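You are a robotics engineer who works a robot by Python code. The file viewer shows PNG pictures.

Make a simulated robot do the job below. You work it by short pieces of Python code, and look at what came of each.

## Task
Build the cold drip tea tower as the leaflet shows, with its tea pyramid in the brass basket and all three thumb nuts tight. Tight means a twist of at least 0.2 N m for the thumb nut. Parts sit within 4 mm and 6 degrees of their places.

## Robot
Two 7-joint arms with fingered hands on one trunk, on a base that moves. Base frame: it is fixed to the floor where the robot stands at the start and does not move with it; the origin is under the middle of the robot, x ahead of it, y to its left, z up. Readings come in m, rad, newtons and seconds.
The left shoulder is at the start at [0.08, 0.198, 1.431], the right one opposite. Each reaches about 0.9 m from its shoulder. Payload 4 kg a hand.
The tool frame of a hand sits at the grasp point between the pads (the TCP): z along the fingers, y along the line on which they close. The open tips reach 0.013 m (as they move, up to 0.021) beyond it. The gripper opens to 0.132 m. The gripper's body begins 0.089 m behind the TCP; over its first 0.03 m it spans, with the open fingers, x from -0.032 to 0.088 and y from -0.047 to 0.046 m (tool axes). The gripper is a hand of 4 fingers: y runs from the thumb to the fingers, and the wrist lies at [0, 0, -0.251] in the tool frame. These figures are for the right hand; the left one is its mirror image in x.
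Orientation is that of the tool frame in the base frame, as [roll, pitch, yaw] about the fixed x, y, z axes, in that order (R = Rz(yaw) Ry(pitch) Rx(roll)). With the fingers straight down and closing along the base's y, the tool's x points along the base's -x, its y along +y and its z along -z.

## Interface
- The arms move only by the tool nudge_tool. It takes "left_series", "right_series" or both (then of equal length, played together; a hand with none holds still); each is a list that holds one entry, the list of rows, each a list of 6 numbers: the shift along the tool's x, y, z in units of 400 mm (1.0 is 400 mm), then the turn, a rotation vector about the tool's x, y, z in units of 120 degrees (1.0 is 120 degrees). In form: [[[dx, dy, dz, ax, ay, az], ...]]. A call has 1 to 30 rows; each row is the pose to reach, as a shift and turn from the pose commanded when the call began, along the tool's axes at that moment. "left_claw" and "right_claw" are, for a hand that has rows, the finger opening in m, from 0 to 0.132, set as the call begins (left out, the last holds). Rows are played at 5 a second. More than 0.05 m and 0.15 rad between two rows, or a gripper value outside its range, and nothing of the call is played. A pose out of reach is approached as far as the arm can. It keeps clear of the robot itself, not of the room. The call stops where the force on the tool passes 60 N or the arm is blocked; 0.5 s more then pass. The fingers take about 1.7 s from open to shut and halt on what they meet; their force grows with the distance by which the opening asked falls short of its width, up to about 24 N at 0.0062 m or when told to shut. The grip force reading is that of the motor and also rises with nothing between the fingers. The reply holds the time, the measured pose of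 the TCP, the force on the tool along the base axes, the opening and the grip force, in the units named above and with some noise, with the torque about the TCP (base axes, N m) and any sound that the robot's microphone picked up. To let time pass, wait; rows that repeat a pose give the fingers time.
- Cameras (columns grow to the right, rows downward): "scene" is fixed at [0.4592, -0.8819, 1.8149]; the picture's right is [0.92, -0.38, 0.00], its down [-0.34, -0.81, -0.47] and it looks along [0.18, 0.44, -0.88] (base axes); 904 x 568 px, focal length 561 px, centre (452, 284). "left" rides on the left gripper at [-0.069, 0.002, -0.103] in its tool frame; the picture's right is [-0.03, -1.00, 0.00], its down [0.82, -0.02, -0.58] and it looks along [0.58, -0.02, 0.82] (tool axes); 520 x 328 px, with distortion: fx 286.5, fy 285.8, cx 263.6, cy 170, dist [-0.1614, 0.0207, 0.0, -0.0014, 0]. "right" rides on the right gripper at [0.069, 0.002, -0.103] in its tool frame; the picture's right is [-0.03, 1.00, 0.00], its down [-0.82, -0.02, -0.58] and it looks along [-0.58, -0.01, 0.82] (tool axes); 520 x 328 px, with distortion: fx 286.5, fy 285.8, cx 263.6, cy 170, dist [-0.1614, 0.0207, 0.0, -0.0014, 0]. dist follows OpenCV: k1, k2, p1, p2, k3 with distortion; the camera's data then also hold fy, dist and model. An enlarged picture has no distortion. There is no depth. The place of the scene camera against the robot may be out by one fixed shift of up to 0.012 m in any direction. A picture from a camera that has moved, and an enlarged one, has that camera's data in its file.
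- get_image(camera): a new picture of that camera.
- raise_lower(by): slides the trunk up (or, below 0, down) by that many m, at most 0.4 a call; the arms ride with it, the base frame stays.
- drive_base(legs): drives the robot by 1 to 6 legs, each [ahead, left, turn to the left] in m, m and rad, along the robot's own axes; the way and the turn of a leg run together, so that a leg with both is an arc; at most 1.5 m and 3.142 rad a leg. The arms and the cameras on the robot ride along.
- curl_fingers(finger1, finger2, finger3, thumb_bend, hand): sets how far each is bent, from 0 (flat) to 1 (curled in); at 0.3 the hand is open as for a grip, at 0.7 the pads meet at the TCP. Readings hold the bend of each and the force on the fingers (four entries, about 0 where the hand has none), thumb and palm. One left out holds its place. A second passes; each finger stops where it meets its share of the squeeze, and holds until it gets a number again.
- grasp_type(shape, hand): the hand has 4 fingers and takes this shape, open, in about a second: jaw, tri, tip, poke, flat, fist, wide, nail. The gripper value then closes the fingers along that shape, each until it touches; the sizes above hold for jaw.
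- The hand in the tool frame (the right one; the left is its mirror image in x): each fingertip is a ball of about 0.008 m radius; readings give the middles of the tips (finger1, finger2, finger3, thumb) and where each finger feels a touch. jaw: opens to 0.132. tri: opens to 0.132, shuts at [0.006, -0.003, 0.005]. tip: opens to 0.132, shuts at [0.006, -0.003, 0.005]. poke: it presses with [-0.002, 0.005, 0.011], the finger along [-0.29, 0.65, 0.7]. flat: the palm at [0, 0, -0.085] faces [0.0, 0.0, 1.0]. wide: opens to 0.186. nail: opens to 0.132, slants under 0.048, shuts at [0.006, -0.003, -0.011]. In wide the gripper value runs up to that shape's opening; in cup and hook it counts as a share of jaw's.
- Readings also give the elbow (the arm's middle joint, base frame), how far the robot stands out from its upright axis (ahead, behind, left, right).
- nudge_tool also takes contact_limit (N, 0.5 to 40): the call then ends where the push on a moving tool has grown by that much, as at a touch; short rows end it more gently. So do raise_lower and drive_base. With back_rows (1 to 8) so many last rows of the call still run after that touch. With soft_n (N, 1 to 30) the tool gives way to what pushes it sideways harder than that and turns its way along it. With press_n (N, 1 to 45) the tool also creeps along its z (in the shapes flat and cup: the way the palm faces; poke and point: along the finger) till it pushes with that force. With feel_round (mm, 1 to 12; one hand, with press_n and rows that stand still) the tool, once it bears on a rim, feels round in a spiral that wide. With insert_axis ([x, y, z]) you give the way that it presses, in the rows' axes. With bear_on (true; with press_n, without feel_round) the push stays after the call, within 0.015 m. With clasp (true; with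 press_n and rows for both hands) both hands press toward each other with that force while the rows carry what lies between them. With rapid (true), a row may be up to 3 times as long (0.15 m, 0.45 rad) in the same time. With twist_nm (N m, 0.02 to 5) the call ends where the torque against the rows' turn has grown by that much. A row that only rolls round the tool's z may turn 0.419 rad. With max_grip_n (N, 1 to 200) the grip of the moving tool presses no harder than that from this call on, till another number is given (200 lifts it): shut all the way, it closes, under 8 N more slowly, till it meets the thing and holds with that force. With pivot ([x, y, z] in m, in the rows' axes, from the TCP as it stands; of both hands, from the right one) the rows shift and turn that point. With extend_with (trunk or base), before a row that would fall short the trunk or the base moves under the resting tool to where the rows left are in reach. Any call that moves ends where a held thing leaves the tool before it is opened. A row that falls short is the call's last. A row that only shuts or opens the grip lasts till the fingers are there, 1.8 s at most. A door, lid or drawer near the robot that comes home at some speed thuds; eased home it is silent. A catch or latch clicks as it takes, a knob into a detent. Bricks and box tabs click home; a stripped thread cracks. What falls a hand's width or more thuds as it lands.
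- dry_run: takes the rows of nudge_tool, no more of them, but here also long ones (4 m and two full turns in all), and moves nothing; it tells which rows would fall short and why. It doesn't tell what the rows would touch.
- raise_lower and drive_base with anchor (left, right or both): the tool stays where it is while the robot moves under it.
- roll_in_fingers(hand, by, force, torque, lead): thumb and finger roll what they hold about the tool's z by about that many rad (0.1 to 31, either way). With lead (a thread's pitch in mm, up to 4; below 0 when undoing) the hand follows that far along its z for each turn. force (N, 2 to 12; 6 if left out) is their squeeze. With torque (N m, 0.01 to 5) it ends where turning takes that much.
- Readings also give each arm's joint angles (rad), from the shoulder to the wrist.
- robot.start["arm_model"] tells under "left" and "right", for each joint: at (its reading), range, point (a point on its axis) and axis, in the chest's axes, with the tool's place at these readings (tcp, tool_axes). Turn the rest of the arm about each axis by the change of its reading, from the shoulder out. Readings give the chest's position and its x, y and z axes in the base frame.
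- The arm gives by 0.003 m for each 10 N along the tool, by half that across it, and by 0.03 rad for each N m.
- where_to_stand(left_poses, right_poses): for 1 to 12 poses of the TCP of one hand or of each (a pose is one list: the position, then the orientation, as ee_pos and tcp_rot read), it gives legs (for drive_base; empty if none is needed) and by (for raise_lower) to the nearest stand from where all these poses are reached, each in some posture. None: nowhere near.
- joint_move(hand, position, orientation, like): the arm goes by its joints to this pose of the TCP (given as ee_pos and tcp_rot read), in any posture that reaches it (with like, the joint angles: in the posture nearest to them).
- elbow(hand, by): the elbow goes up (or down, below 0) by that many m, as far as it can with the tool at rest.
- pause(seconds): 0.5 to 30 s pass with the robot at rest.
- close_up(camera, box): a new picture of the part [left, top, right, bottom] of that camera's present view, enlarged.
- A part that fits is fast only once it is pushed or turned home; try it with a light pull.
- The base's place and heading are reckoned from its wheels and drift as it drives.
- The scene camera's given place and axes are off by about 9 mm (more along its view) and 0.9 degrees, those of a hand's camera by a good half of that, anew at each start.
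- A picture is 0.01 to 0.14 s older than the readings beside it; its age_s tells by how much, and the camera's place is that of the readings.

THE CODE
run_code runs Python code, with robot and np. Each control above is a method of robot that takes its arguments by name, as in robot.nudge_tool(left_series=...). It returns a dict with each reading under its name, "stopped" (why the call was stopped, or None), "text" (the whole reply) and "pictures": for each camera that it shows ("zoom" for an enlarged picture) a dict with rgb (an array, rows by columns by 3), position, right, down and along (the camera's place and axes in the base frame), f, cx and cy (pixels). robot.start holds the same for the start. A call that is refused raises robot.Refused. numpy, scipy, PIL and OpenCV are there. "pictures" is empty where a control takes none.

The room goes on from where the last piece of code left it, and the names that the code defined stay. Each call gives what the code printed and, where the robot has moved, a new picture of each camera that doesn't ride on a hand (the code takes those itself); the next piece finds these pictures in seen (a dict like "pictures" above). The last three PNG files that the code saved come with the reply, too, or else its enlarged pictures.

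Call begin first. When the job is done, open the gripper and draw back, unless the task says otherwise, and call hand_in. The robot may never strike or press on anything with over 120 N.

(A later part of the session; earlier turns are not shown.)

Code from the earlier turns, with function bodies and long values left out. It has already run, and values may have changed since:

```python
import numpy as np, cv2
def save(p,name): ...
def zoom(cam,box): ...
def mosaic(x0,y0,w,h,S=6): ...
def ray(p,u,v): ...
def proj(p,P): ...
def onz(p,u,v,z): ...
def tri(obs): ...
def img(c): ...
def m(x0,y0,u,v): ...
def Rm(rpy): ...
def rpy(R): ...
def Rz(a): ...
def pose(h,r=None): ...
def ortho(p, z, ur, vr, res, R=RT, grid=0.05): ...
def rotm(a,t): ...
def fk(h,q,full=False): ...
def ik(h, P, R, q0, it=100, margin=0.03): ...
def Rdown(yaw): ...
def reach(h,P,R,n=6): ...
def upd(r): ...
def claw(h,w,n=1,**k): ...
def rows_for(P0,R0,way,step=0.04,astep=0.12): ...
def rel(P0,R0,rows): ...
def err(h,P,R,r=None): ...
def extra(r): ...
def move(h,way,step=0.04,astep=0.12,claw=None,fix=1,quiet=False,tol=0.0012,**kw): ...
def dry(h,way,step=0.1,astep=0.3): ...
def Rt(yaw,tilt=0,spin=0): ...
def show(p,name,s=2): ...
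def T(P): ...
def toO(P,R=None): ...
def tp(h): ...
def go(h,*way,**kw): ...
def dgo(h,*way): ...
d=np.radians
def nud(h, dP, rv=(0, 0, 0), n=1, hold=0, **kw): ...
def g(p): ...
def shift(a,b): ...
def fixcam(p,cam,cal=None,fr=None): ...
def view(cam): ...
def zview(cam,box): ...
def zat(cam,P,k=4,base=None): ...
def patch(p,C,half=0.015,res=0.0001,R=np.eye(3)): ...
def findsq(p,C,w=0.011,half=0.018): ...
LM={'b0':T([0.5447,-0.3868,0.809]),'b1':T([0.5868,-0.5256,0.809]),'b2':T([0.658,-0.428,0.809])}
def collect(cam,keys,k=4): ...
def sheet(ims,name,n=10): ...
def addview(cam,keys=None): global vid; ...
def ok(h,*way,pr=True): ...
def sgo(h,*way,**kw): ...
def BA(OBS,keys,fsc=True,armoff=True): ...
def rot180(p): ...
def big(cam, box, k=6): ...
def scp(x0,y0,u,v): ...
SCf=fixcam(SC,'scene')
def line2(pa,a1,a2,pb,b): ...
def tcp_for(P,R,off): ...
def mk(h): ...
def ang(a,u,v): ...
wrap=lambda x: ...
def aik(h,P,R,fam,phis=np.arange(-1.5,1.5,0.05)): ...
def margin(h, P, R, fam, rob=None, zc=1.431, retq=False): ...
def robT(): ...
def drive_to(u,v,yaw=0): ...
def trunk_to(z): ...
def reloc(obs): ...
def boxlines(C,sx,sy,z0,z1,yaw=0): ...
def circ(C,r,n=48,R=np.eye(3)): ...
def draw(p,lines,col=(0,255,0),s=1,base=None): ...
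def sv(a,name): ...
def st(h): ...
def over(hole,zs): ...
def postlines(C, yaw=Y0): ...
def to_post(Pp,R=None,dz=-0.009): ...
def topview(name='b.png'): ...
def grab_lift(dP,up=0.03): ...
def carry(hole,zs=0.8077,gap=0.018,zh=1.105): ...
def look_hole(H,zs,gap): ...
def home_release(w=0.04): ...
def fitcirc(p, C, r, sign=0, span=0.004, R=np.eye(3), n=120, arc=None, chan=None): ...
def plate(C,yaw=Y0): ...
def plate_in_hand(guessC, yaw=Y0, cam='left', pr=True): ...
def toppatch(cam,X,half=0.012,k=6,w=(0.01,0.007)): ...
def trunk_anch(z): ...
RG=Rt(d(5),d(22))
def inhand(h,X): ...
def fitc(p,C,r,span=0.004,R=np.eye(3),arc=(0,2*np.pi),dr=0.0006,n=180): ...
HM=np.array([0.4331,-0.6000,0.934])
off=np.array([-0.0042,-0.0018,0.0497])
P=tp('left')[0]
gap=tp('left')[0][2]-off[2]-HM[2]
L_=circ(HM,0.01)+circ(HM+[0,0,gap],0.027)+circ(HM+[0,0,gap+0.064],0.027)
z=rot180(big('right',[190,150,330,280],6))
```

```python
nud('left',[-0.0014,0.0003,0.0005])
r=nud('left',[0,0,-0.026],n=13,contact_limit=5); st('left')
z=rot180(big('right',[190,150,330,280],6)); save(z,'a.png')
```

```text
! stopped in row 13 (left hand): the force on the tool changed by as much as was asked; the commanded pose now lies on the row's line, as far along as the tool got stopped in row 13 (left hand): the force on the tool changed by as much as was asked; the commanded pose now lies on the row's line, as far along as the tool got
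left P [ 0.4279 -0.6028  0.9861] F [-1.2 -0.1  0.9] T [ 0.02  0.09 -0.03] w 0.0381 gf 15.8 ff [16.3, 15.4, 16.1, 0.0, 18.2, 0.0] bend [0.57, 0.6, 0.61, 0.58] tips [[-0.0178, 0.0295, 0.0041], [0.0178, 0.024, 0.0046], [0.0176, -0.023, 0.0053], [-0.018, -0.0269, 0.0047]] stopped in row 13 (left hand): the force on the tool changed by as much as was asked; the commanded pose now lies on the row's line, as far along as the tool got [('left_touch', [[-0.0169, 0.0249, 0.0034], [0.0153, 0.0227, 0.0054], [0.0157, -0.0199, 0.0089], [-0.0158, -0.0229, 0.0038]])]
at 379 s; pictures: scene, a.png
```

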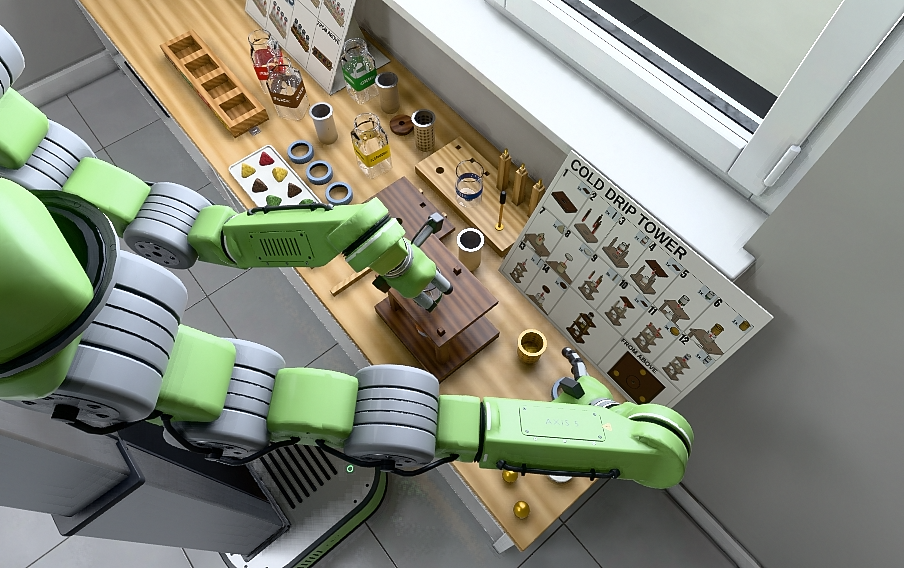

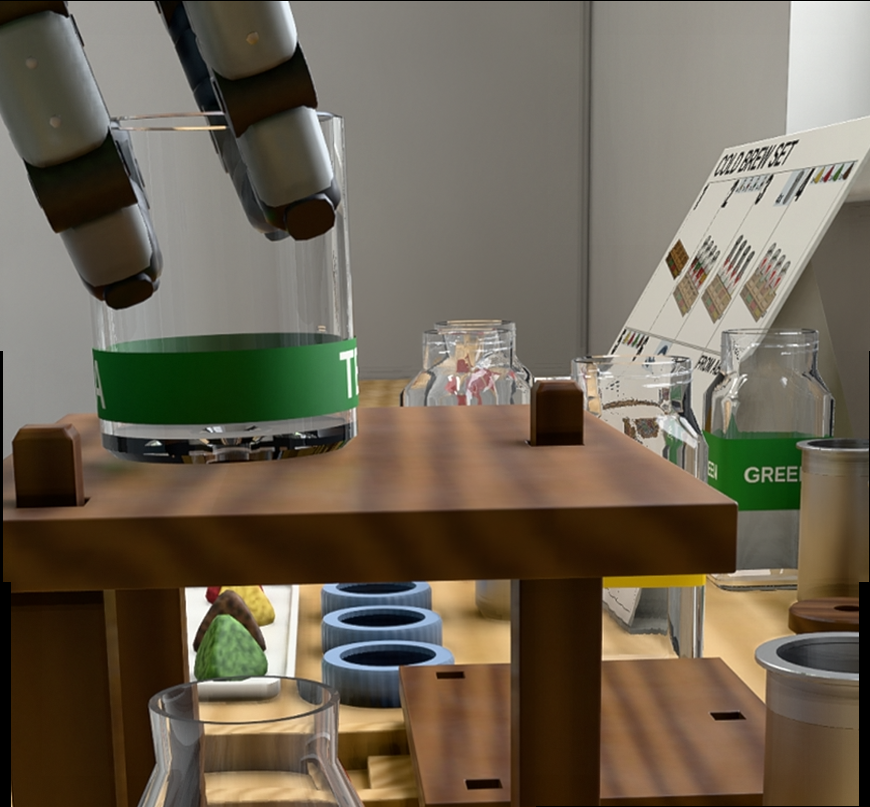

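```python
nud('left',[0,0,-0.002],hold=1)
claw('left',0.066,n=3); nud('left',[0,0,0.07],n=5,contact_limit=4)
sgo('left',([0.47,-0.42,1.07],Rt(d(20),d(20))),claw=0.132,max_grip_n=200,fix=0)
z=rot180(big('right',[190,150,330,280],6)); sv(draw(z,circ(HM+[0,0,0.0645],0.027)),'a.png')
zs=zat('scene',HM+[0,0,0.0645],6); print(fitc(zs,HM+[0,0,0.0645],[0.027,0.025]))
for k,(u,v,zz) in {'basket':(493,195,0.83),'pyr':(160,625,0.79),'sieve':(661,928,0.79),'nutA':(438,800,0.795),'nutB':(361,985,0.795),'nutC':(429,1193,0.795),'ring':(711,494,0.795)}.items(): print(k,onz(SCf,*m(450,310,u,v),zz))
for rob in [(-0.05,-0.6,0),(-0.02,-0.68,0),(-0.08,-0.55,0)]:
  for zc in (1.43,1.36):
    print(rob,zc,[round(float(margin('right',P,Rt(y,0),1,rob,zc)),2) for P,y in [([0.555,-0.77,0.83],0),([0.39,-0.8,0.79],0),([0.45,-0.955,0.79],0),([0.433,-0.6,1.0],0),([0.433,-0.6,1.08],0),([0.433,-0.6,1.13],0)]],
       [round(float(margin('left',P,R,1,rob,zc)),2) for P,R in [([0.44,-0.42,1.0],Rt(d(90),d(-35))),([0.44,-0.42,1.0],Rt(d(110),d(-30)))]])
```

```text
left at [ 0.4703 -0.4188  1.0721] err mm [-0.3 -1.2 -2.1] deg [ 0.1  0.  -0.3] F [-0.6 -0.1 -0.2] w 0.1315
(array([ 0.4324, -0.6007,  0.9985]), np.float64(0.0268), 0.71)
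basket [ 0.5484 -0.7614  0.83  ]
pyr [ 0.3884 -0.7894  0.79  ]
sieve [ 0.4419 -0.9506  0.79  ]
nutA [ 0.4161 -0.8824  0.795 ]
nutB [ 0.3631 -0.9064  0.795 ]
nutC [ 0.3397 -0.9599  0.795 ]
ring [ 0.5443 -0.8688  0.795 ]
(-0.05, -0.6, 0) 1.43 [0.18, 0.29, 0.2, 0.51, 0.26, 0.08] [0.17, 0.14]
(-0.05, -0.6, 0) 1.36 [0.36, 0.44, 0.36, 0.31, 0.03, -9.0] [0.17, 0.2]
(-0.02, -0.68, 0) 1.43 [0.23, 0.29, 0.26, 0.54, 0.31, 0.17] [0.21, 0.23]
(-0.02, -0.68, 0) 1.36 [0.4, 0.44, 0.44, 0.31, 0.08, -9.0] [0.14, 0.23]
(-0.08, -0.55, 0) 1.43 [-9.0, 0.26, 0.15, 0.51, 0.31, 0.13] [0.1, 0.07]
(-0.08, -0.55, 0) 1.36 [0.29, 0.44, 0.33, 0.31, 0.04, -9.0] [0.16, 0.24]
at 387 s; pictures: scene, a.png
```

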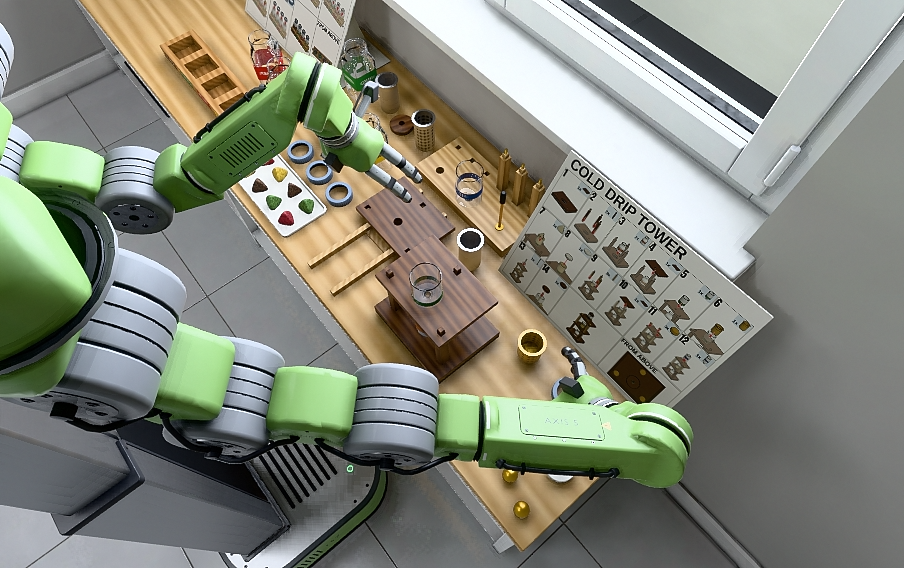

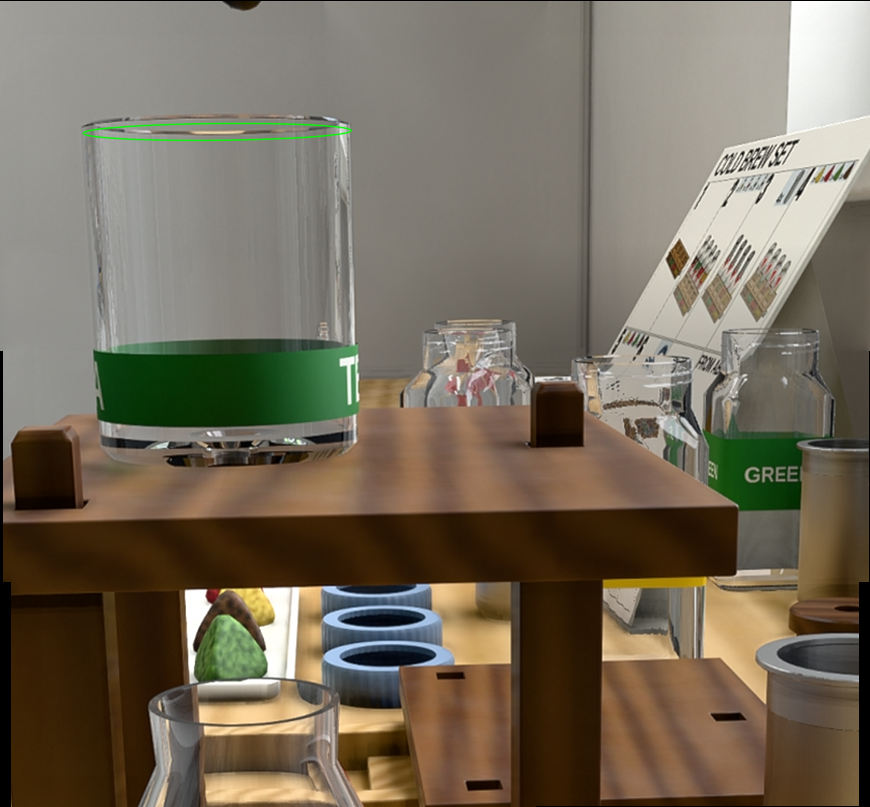

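```python
for k,P in {'r0':[0.7613,-0.2964],'r1':[0.761,-0.3463],'r2':[0.7607,-0.3962]}.items():
    X=np.array(P+[0.8077]); Y,s,w,im=findsq(zat('scene',X,6),X,half=0.011); print(k,Y,s,w); LM[k]=Y
sgo('right',([0.44,-0.85,0.96],Rt(d(50),d(20))),([0.42,-0.82,0.96],Rt(d(10),d(10))),fix=0)
sgo('left',([0.47,-0.20,1.07],Rt(d(10),d(30))),fix=0)
drive_to(-0.02,-0.66)
keys=['f0','f1','f2','r0','r1','r2']
obs=[]
for P in [[0.53,-0.38,1.02],[0.58,-0.42,1.03]]:
    sgo('left',(P,Rt(d(15),d(32))),fix=0); robot.pause(seconds=0.5); o,i=collect('left',keys); obs+=o
reloc([x for x in obs if x['s']>1.1]); sheet(i,'b.png',6)
sgo('right',([0.42,-0.83,0.96],Rt(d(12),d(20))),([0.43,-0.81,0.855],Rt(d(15),d(32))),fix=0); robot.pause(seconds=0.5)
BK=np.array([0.5484,-0.7614,0.83])
RB=rot180(zat('right',BK-[0,0,0.025],3)); show(RB,'a.png')
```

```text
r0 [ 0.7609 -0.2964  0.8077] 1.8864046 0.0108
r1 [ 0.7602 -0.3466  0.8077] 1.4691176 0.011600000000000001
r2 [ 0.7605 -0.3964  0.8077] 1.9244232 0.0108
right at [ 0.4208 -0.8205  0.9599] err mm [-0.8  0.5  0.1] deg [ 0.   0.1 -0.1] F [-0.7  0.1 -0.3] w 0.1314
left at [ 0.471  -0.2014  1.0674] err mm [-1.   1.4  2.6] deg [ 0.1 -0.2  0.2] F [ 0.7 -1.  -0.9] w 0.1314
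drive None  [-0.0162 -0.6625 -0.0026]
left at [ 0.5293 -0.3788  1.0176] err mm [ 0.7 -1.2  2.4] deg [ 0.1 -0.1 -0. ] F [-0.1 -0.6  0.1] w 0.1314
left at [ 0.5818 -0.4193  1.0288] err mm [-1.8 -0.7  1.2] deg [ 0.1 -0.2 -0. ] F [0.1 0.9 0.4] w 0.1314
reloc mm,mm,mrad [-2.6812  1.885   0.4153] rms 1.1085043342380592 7 robot [-0.0136 -0.6641 -0.003 ]
right at [ 0.4305 -0.8082  0.8578] err mm [-0.5 -1.8 -2.8] deg [ 0.4 -0.4  0.4] F [ 0.7 -0.8  0. ] w 0.1314
at 403 s; pictures: scene, b.png, a.png
```

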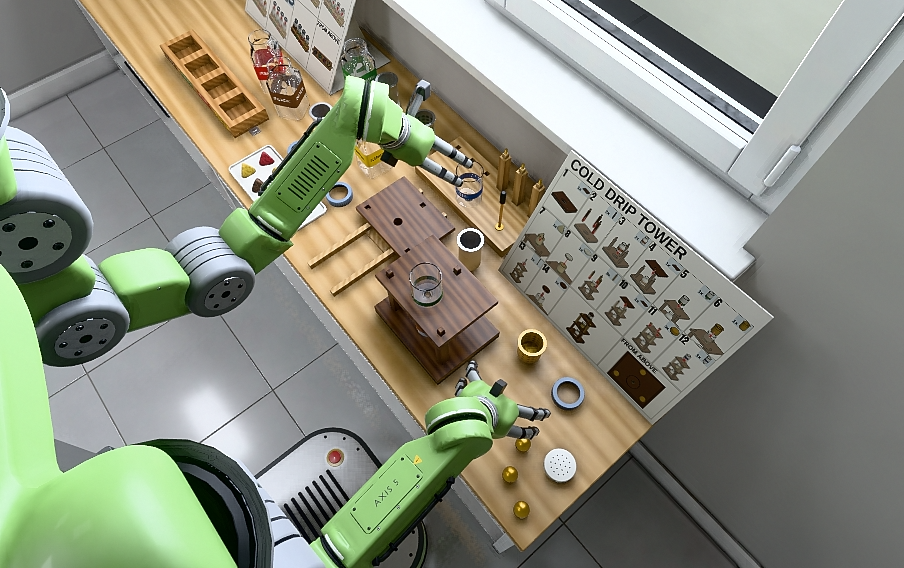

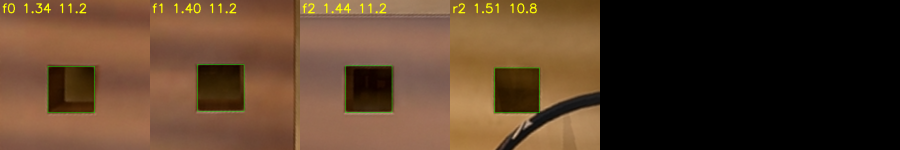

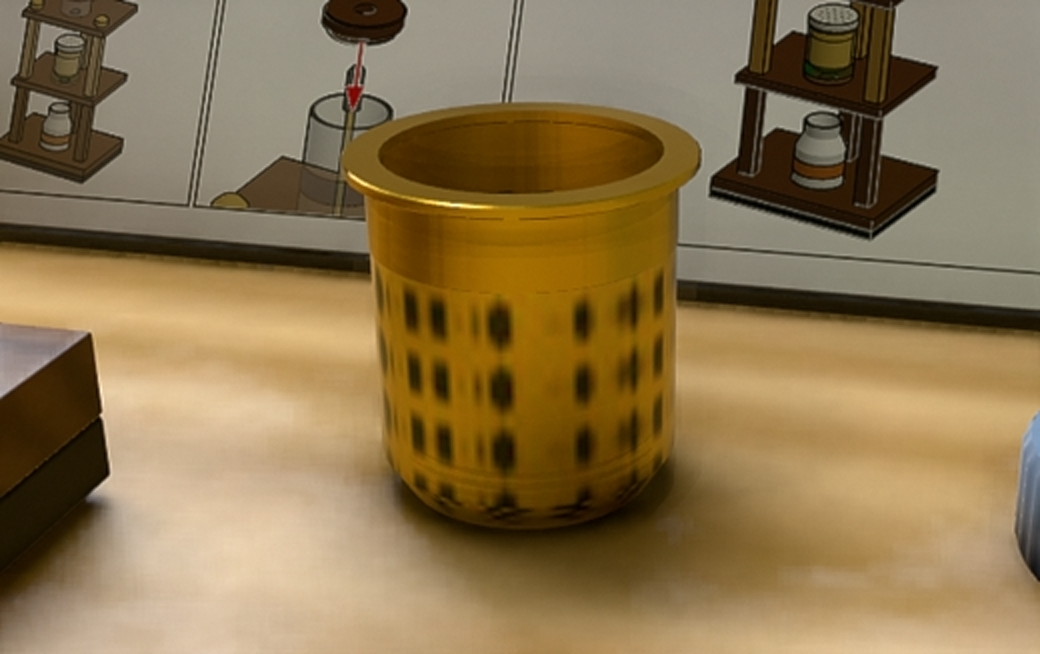

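```python
X,e=tri([(RB,521/2,150/2),scp(450,310,493,195)]); s=((X-RB['position'])@RB['along'])/RB['f']/2
print(X,e,'flange',358*s,'body',308*s,'ID',284*s); BK=X.copy()
sgo('right',([0.36,-0.86,0.87],Rt(d(20),d(32))),([0.325,-0.84,0.835],Rt(d(25),d(35))),fix=0); robot.pause(seconds=0.5)
RP1=rot180(zat('right',[0.388,-0.789,0.795],5)); show(RP1,'a.png')
sgo('right',([0.31,-0.88,0.84],Rt(d(-20),d(35))),fix=0); robot.pause(seconds=0.5)
RP2=rot180(big('right',[130,0,390,160],5)); save(RP2,'b.png')
RP3=rot180(view('right'))
SP=zat('scene',[0.388,-0.789,0.795],6); save(SP,'c.png')
```

```text
[ 0.5472 -0.7622  0.8334] [0.1, 0.1] flange 0.05315412478989155 body 0.04573036434437597 ID 0.04216695933052849
dry: right hand would fall short: row 1, 2, 3 (row 1: joint 3, 5 at its end (1 is at the shoulder); short by 0.023 m and 0.035 rad; no clear posture reaches the last pose from here; it does with the base 0.071 m ahead and 0.071 to the left; it does with the tool turned by [-0.157, -0.14, -0.157] rad about the base axes; with extend_with the robot looks for a place from which the rows are in reach) | right fingertips at the last pose, as now bent (base frame): [[0.498, -0.66, 0.82], [0.519, -0.641, 0.841], [0.619, -0.75, 0.84], [0.598, -0.769, 0.819]]
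Traceback (most recent call last):
  File "code73", line 5, in <module>
    RP1=rot180(zat('right',[0.388,-0.789,0.795],5)); show(RP1,'a.png')
  File "code22", line 6, in rot180
    q=dict(p); H,W=p['rgb'].shape[:2]
TypeError: 'NoneType' object is not iterable
at 403 s; pictures: scene
```

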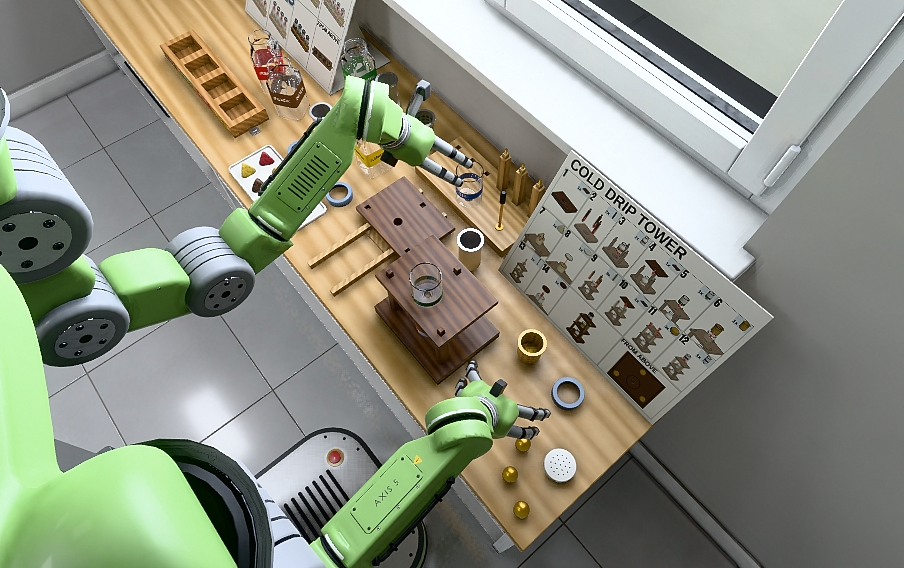

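```python
RV=Rt(0,0)
sgo('right',([0.48,-0.79,0.89],Rt(d(5),d(10))),([BK[0],BK[1],0.88],RV),claw=0.064); robot.pause(seconds=0.5)
z=zat('right',BK,3); X,rr,q=fitc(z,BK,[0.0268,0.021]); print(X,rr,q)
sgo('right',([X[0],X[1],0.8360],RV),contact_limit=3,step=0.01); robot.pause(seconds=0.5)
z=zat('right',BK,2.2); X,rr,q=fitc(z,BK,[0.0268,0.021]); print(X,rr,q,inhand('right',X)); sv(draw(z,circ(X,rr),s=2),'a.png'); st('right')
```

```text
right at [ 0.5444 -0.7612  0.8809] err mm [ 2.8 -1.  -0.9] deg [-0.3 -0.1  0.2] F [-0.3 -0.1 -0.4] w 0.0635
[ 0.5495 -0.7617  0.8334] 0.027200000000000002 0.76
right at [ 0.5492 -0.7617  0.8363] err mm [ 0.2 -0.  -0.3] deg [-0.1 -0.1  0.1] F [-0.4 -0.1  0.1] w 0.0635
[ 0.5483 -0.7611  0.8334] 0.027100000000000003 0.78 [1.  0.6 2.9]
right P [ 0.5492 -0.7617  0.8363] F [-0.4 -0.1  0.1] T [-0.02  0.03 -0.01] w 0.0635 gf 0.1 ff [0.0, 0.1, 0.2, 0.0, 0.0, 0.1] bend [0.51, 0.51, 0.51, 0.51] tips [[0.0182, 0.0396, 0.0047], [-0.0173, 0.0397, 0.0047], [-0.0184, -0.0387, 0.005], [0.0177, -0.04, 0.0055]]  []
at 410 s; pictures: scene, a.png
```

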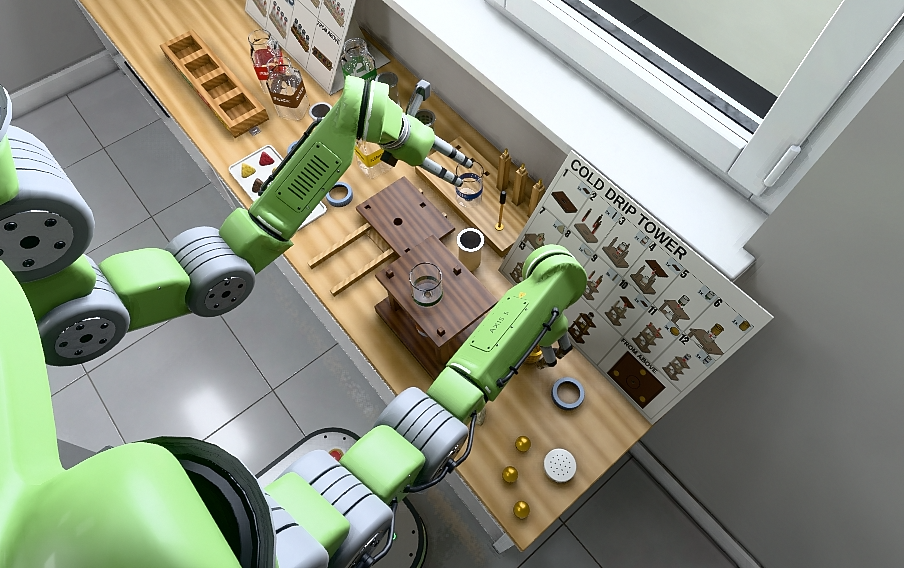

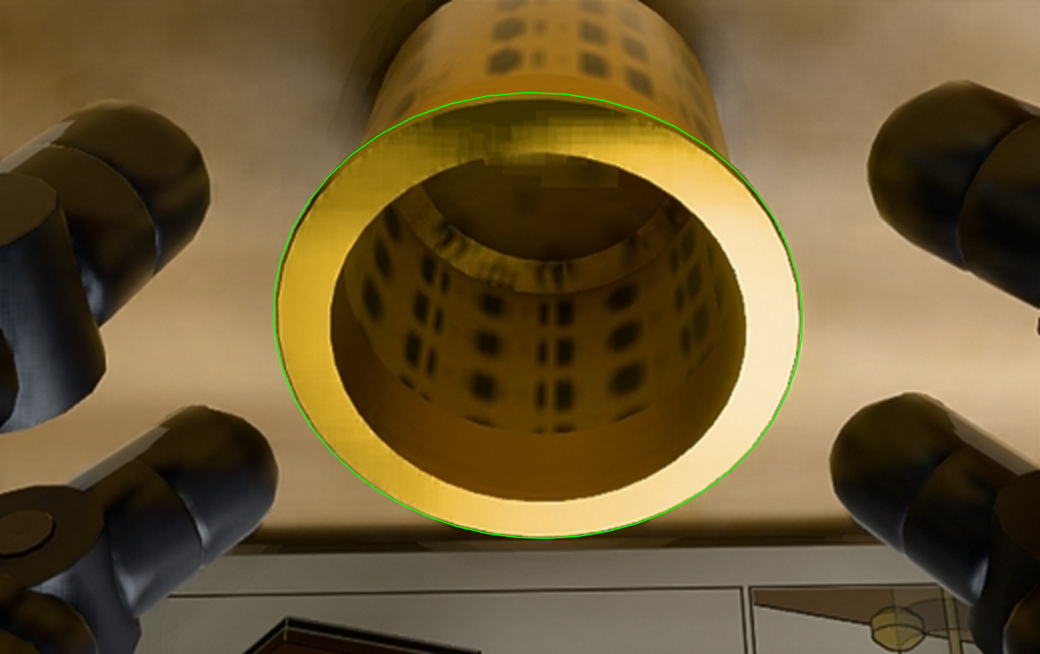

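```python
nud('right',[-0.0005,0.0003,-0.0008])
claw('right',0.0,n=4,max_grip_n=7); upd(robot.pause(seconds=0.8)); st('right'); Pg=tp('right')[0]
nud('right',[0,0,0.02],n=4); upd(robot.pause(seconds=1.5)); st('right')
Xg=BK+tp('right')[0]-Pg
z=zat('right',Xg,2.2); X,rr,q=fitc(z,Xg,[0.0268,0.021]); print(X,rr,q,inhand('right',X)); sv(draw(z,circ(X,rr),s=2),'a.png')
```

```text
right P [ 0.5502 -0.7626  0.8358] F [-0.6 -0.5  0.2] T [-0.01 -0.01 -0.01] w 0.0326 gf 6.9 ff [5.8, 5.1, 6.8, 0.1, 3.9, 0.0] bend [0.61, 0.6, 0.63, 0.6] tips [[0.0179, 0.023, 0.005], [-0.0176, 0.0236, 0.0055], [-0.0179, -0.0199, 0.0054], [0.019, -0.0234, 0.0043]]  [('right_touch', [[0.015, 0.0188, 0.0041], [-0.0158, 0.0203, 0.0046], [-0.0152, -0.0161, 0.0033], [0.017, -0.0188, -0.0011]])]
right P [ 0.549  -0.7621  0.8541] F [1.1 0.3 0.6] T [-0.03  0.02  0.01] w 0.0325 gf 6.6 ff [6.0, 4.9, 6.6, 0.0, 4.0, 0.1] bend [0.61, 0.6, 0.63, 0.6] tips [[0.0179, 0.023, 0.005], [-0.0176, 0.0236, 0.0055], [-0.0173, -0.021, 0.0048], [0.019, -0.0234, 0.0043]]  [('right_touch', [[0.0153, 0.0185, 0.0048], [-0.0156, 0.02, 0.0043], [-0.0151, -0.0162, 0.004], [0.016, -0.0194, -0.0015]])]
[ 0.5498 -0.7612  0.8517] 0.026600000000000002 0.31 [-0.8  0.9  2.4]
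at 416 s; pictures: scene, a.png
```

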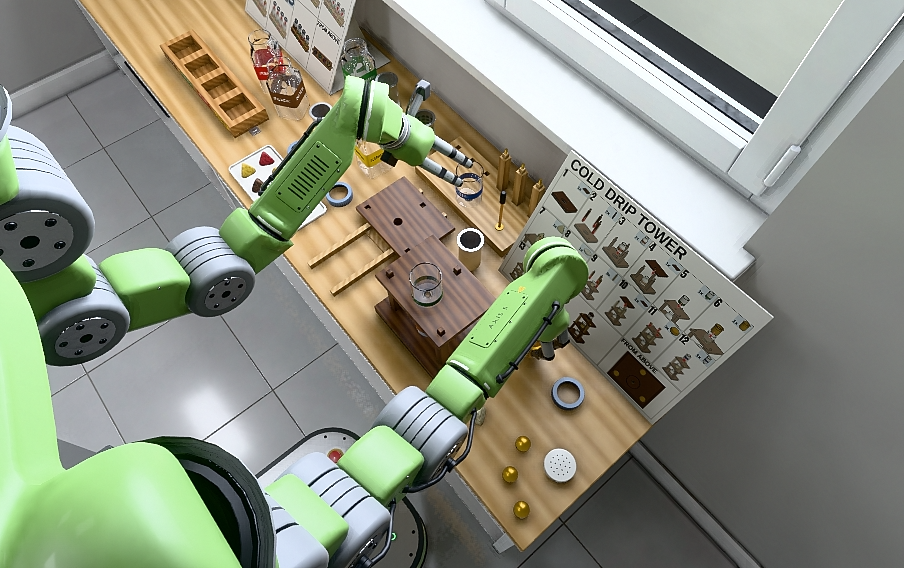

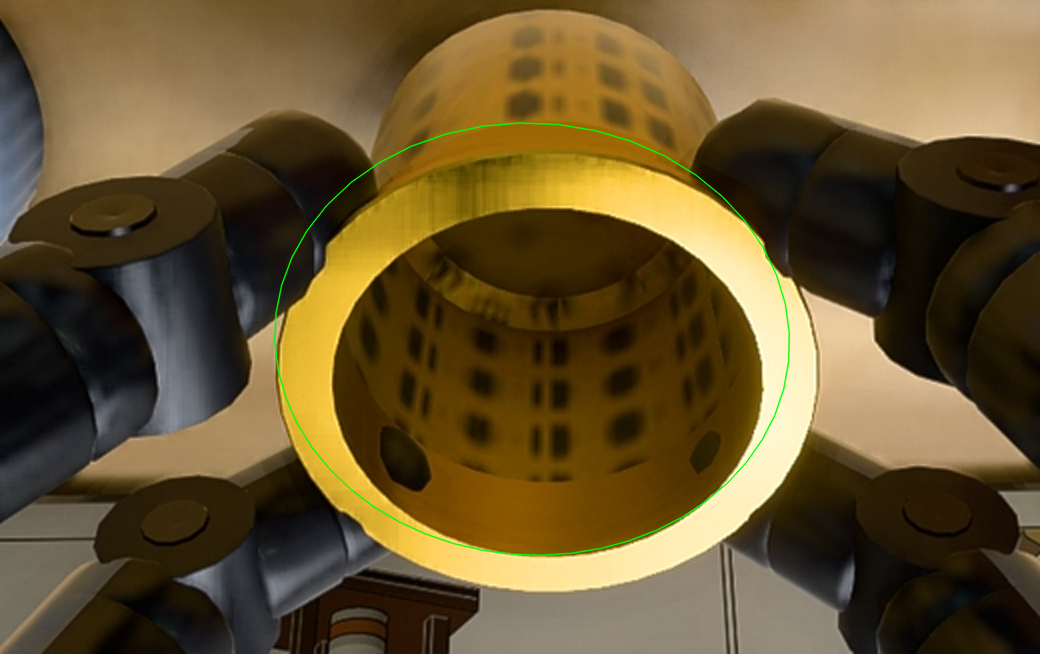

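```python
def fitcz(p,C,r,dzs,span=0.003,**k):
    C=np.array(C,float); dirn=(C-p['position']); dirn/=dirn[2]
    res=[fitc(p,C+dirn*dz,r,span,dr=0.0,**k) for dz in dzs]
    return max(res,key=lambda x:x[2])
X,rr,q=fitcz(z,Xg+[0.001,0.0005,0.005],[0.027,0.021],np.arange(-0.003,0.0031,0.001)); print(X,q,inhand('right',X))
BOFF=tp('right')[0]-X
LW=([0.45,-0.41,1.02],Rt(d(92),d(-35)))
sgo('left',([0.50,-0.38,1.05],Rt(d(50),d(10))),([0.47,-0.38,1.04],Rt(d(90),d(-10))),LW,fix=0)
GR=np.array([0.4324,-0.6007,0.9985])
P=tp('right')[0]
sgo('right',([0.53,-0.78,0.95],RV),[0.48,-0.76,1.075],[GR[0]+BOFF[0],GR[1]+BOFF[1],1.075],GR+BOFF+[0,0,0.062],step=0.025); robot.pause(seconds=0.5); st('right')
Xb=tp('right')[0]-BOFF
L_=circ(GR,0.027)+circ([GR[0],GR[1],Xb[2]],0.027)+circ([GR[0],GR[1],Xb[2]-0.045],0.023)
z=rot180(zat('left',GR+[0,0,0.02],3)); sv(draw(z,L_,s=2),'a.png')
z=zat('right',GR+[0,0,0.03],2); sv(draw(z,L_,s=2),'b.png')
```

```text
[ 0.5497 -0.7595  0.8577] 0.66 [-0.6  2.6 -3.6]
left at [ 0.4488 -0.4102  1.0213] err mm [ 1.2  0.2 -1.3] deg [0.1 0.2 0.1] F [-0.6  0.2 -1. ] w 0.1314
right at [ 0.4305 -0.6032  1.0569] err mm [ 1.2 -0.1  0. ] deg [-0.1  0.3 -0. ] F [0.6 0.2 0.4] w 0.0331
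right P [ 0.4305 -0.6032  1.0569] F [0.6 0.2 0.4] T [-0.02 -0.02  0.01] w 0.0331 gf 6.9 ff [6.1, 5.6, 6.5, 0.0, 5.4, 0.0] bend [0.61, 0.61, 0.62, 0.6] tips [[0.0184, 0.0234, 0.0039], [-0.0181, 0.0241, 0.0042], [-0.0178, -0.0215, 0.0043], [0.0176, -0.0226, 0.0042]]  [('right_touch', [[0.0145, 0.0179, 0.004], [-0.015, 0.0191, 0.0038], [-0.0148, -0.0165, 0.0033], [0.0162, -0.0191, 0.0004]])]
at 426 s; pictures: scene, a.png, b.png
```

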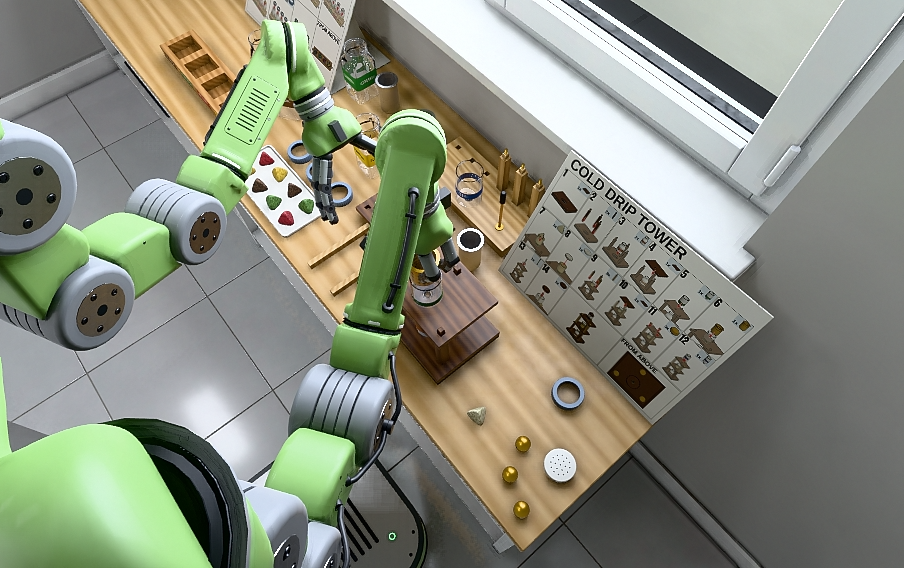

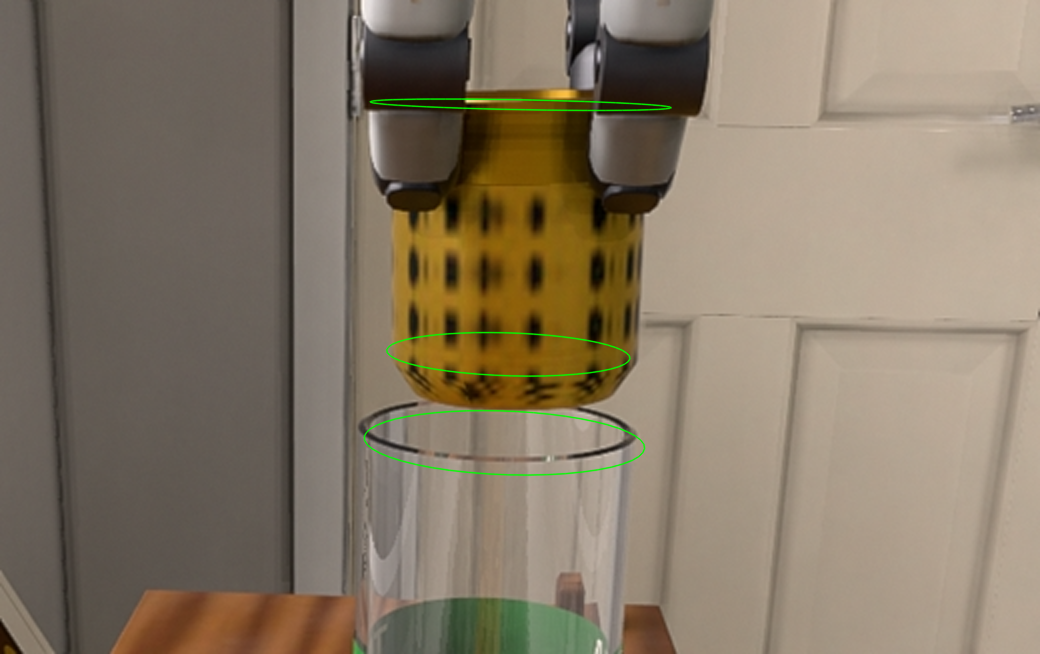

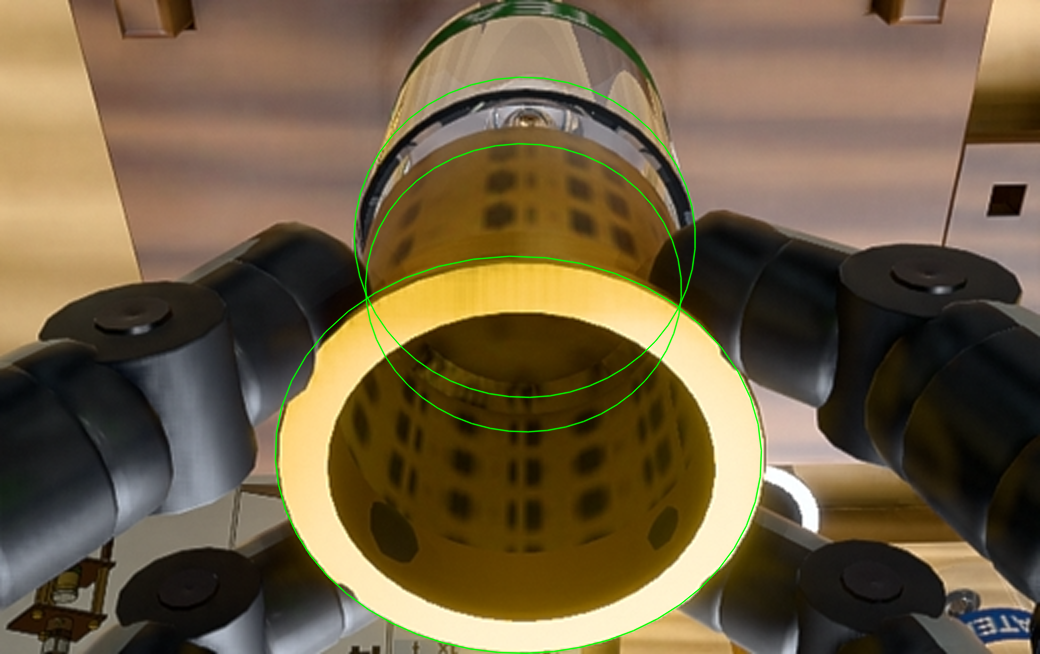

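```python
nud('right',[0.0018,0.0002,-0.004],rv=[0,d(-1.0),0])
z=rot180(zat('left',GR+[0,0,0.02],3)); sv(draw(z,L_[:48],s=2),'a.png')
r=nud('right',[0,0,-0.048],n=16,contact_limit=2.5); st('right')
z=rot180(zat('left',GR+[0,0,0.0],3)); sv(draw(z,L_[:48],s=2),'b.png')
```

```text
! stopped in row 15 (right hand): the force on the tool changed by as much as was asked; the commanded pose now lies on the row's line, as far along as the tool got stopped in row 15 (right hand): the force on the tool changed by as much as was asked; the commanded pose now lies on the row's line, as far along as the tool got
right P [ 0.4336 -0.6012  1.0143] F [ 0.  -0.3  0.8] T [-0.03  0.02  0.  ] w 0.0331 gf 7.2 ff [6.0, 5.7, 7.2, 0.1, 5.1, 0.1] bend [0.61, 0.61, 0.63, 0.6] tips [[0.0184, 0.0234, 0.0039], [-0.0181, 0.0241, 0.0042], [-0.0178, -0.0215, 0.0043], [0.0176, -0.0226, 0.0042]] stopped in row 15 (right hand): the force on the tool changed by as much as was asked; the commanded pose now lies on the row's line, as far along as the tool got [('right_touch', [[0.0151, 0.0183, 0.0041], [-0.0153, 0.0191, 0.0045], [-0.0152, -0.0172, 0.0045], [0.0162, -0.0193, 0.0009]])]
at 430 s; pictures: scene, a.png, b.png
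```

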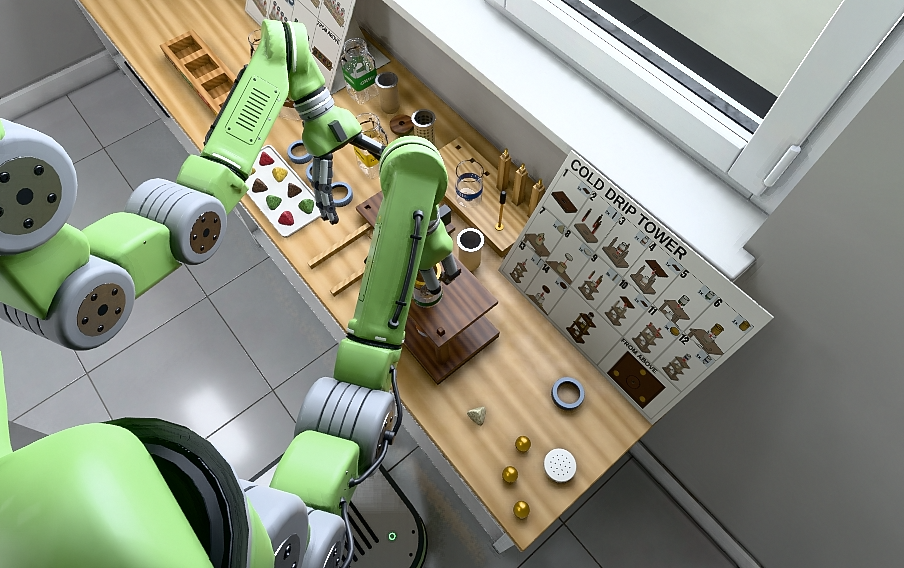

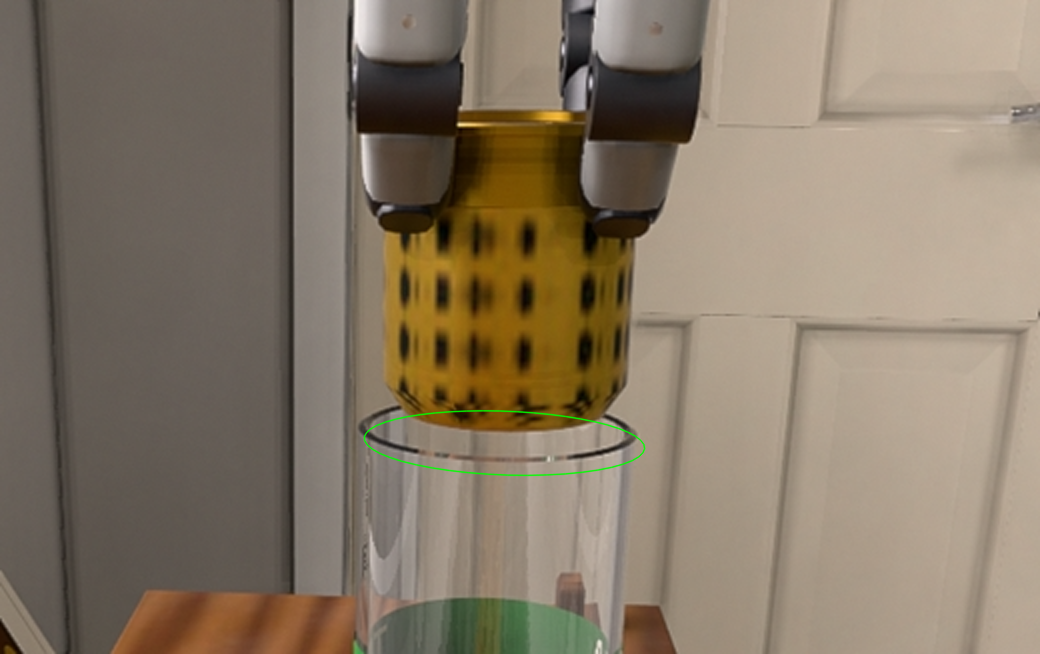

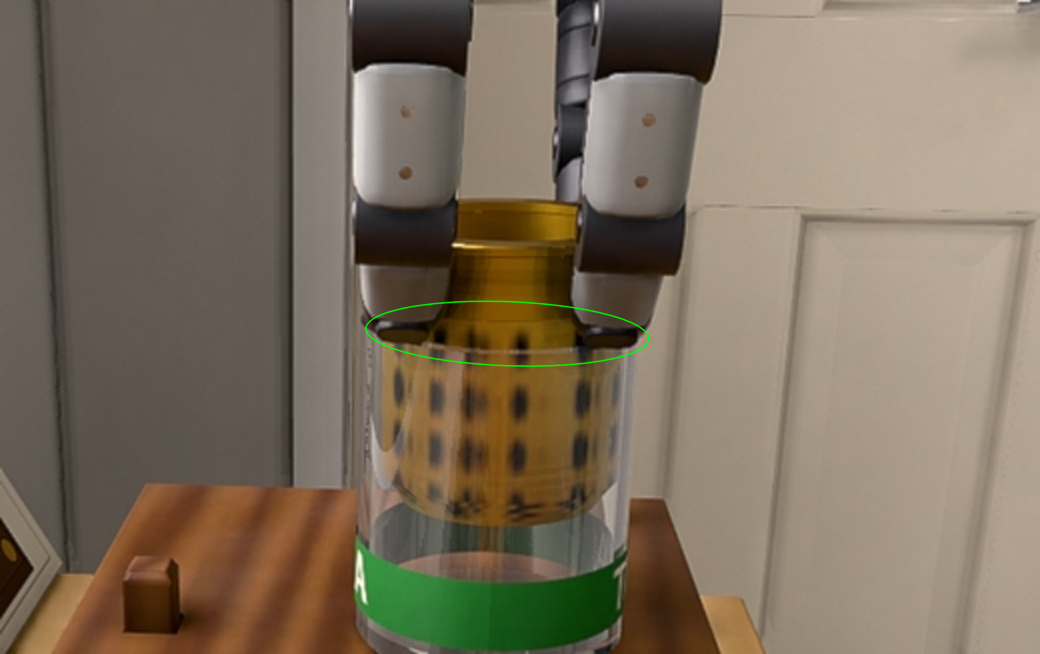

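```python
claw('right',0.0375,n=3); st('right')
claw('right',0.0410,n=3); st('right')
z=rot180(zat('left',GR+[0,0,0.0],3)); show(z,'a.png')
claw('right',0.0445,n=3); st('right')
claw('right',0.062,n=3); nud('right',[0,0,0.05],n=4,contact_limit=4); robot.pause(seconds=0.5)
z=rot180(zat('left',GR+[0,0,-0.02],3)); show(z,'b.png')
z=zat('right',GR,3); X,rr,q=fitc(z,GR+[0,0,0.002],[0.027,0.021]); print(X,rr,q); sv(draw(z,circ(X,rr),s=2),'c.png')
```

```text
right P [ 0.4333 -0.6013  1.0144] F [-1.2  0.8  0.4] T [-0.03 -0.02 -0.02] w 0.0364 gf 0.0 ff [0.4, 0.2, 1.3, 0.0, 0.2, 0.1] bend [0.6, 0.59, 0.61, 0.59] tips [[0.0175, 0.0249, 0.0042], [-0.0176, 0.026, 0.0045], [-0.0185, -0.0236, 0.0054], [0.0185, -0.0253, 0.0054]]  [('right_touch', [[0.0151, 0.019, 0.0032], None, [-0.014, -0.0201, 0.01], None])]
right P [ 0.4333 -0.6014  1.0142] F [ 0.9 -1.2 -1. ] T [-0.01  0.01  0.05] w 0.0396 gf 0.0 ff [0.2, 0.0, 0.3, 0.0, 0.0, 0.0] bend [0.59, 0.58, 0.6, 0.58] tips [[0.0183, 0.0266, 0.004], [-0.0177, 0.0268, 0.0045], [-0.0186, -0.0256, 0.0054], [0.0182, -0.0264, 0.0052]]  []
right P [ 0.4333 -0.6014  1.0142] F [ 0.4  0.1 -0.3] T [-0.01  0.    0.  ] w 0.0412 gf 0.1 ff [0.1, 0.0, 0.1, 0.0, 0.0, 0.0] bend [0.58, 0.58, 0.59, 0.57] tips [[0.0179, 0.0283, 0.0042], [-0.0179, 0.0278, 0.0062], [-0.0186, -0.0263, 0.0053], [0.0182, -0.0273, 0.0053]]  []
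[ 0.4337 -0.6016  1.0005] 0.0274 0.79
at 437 s; pictures: scene, a.png, b.png, c.png
```

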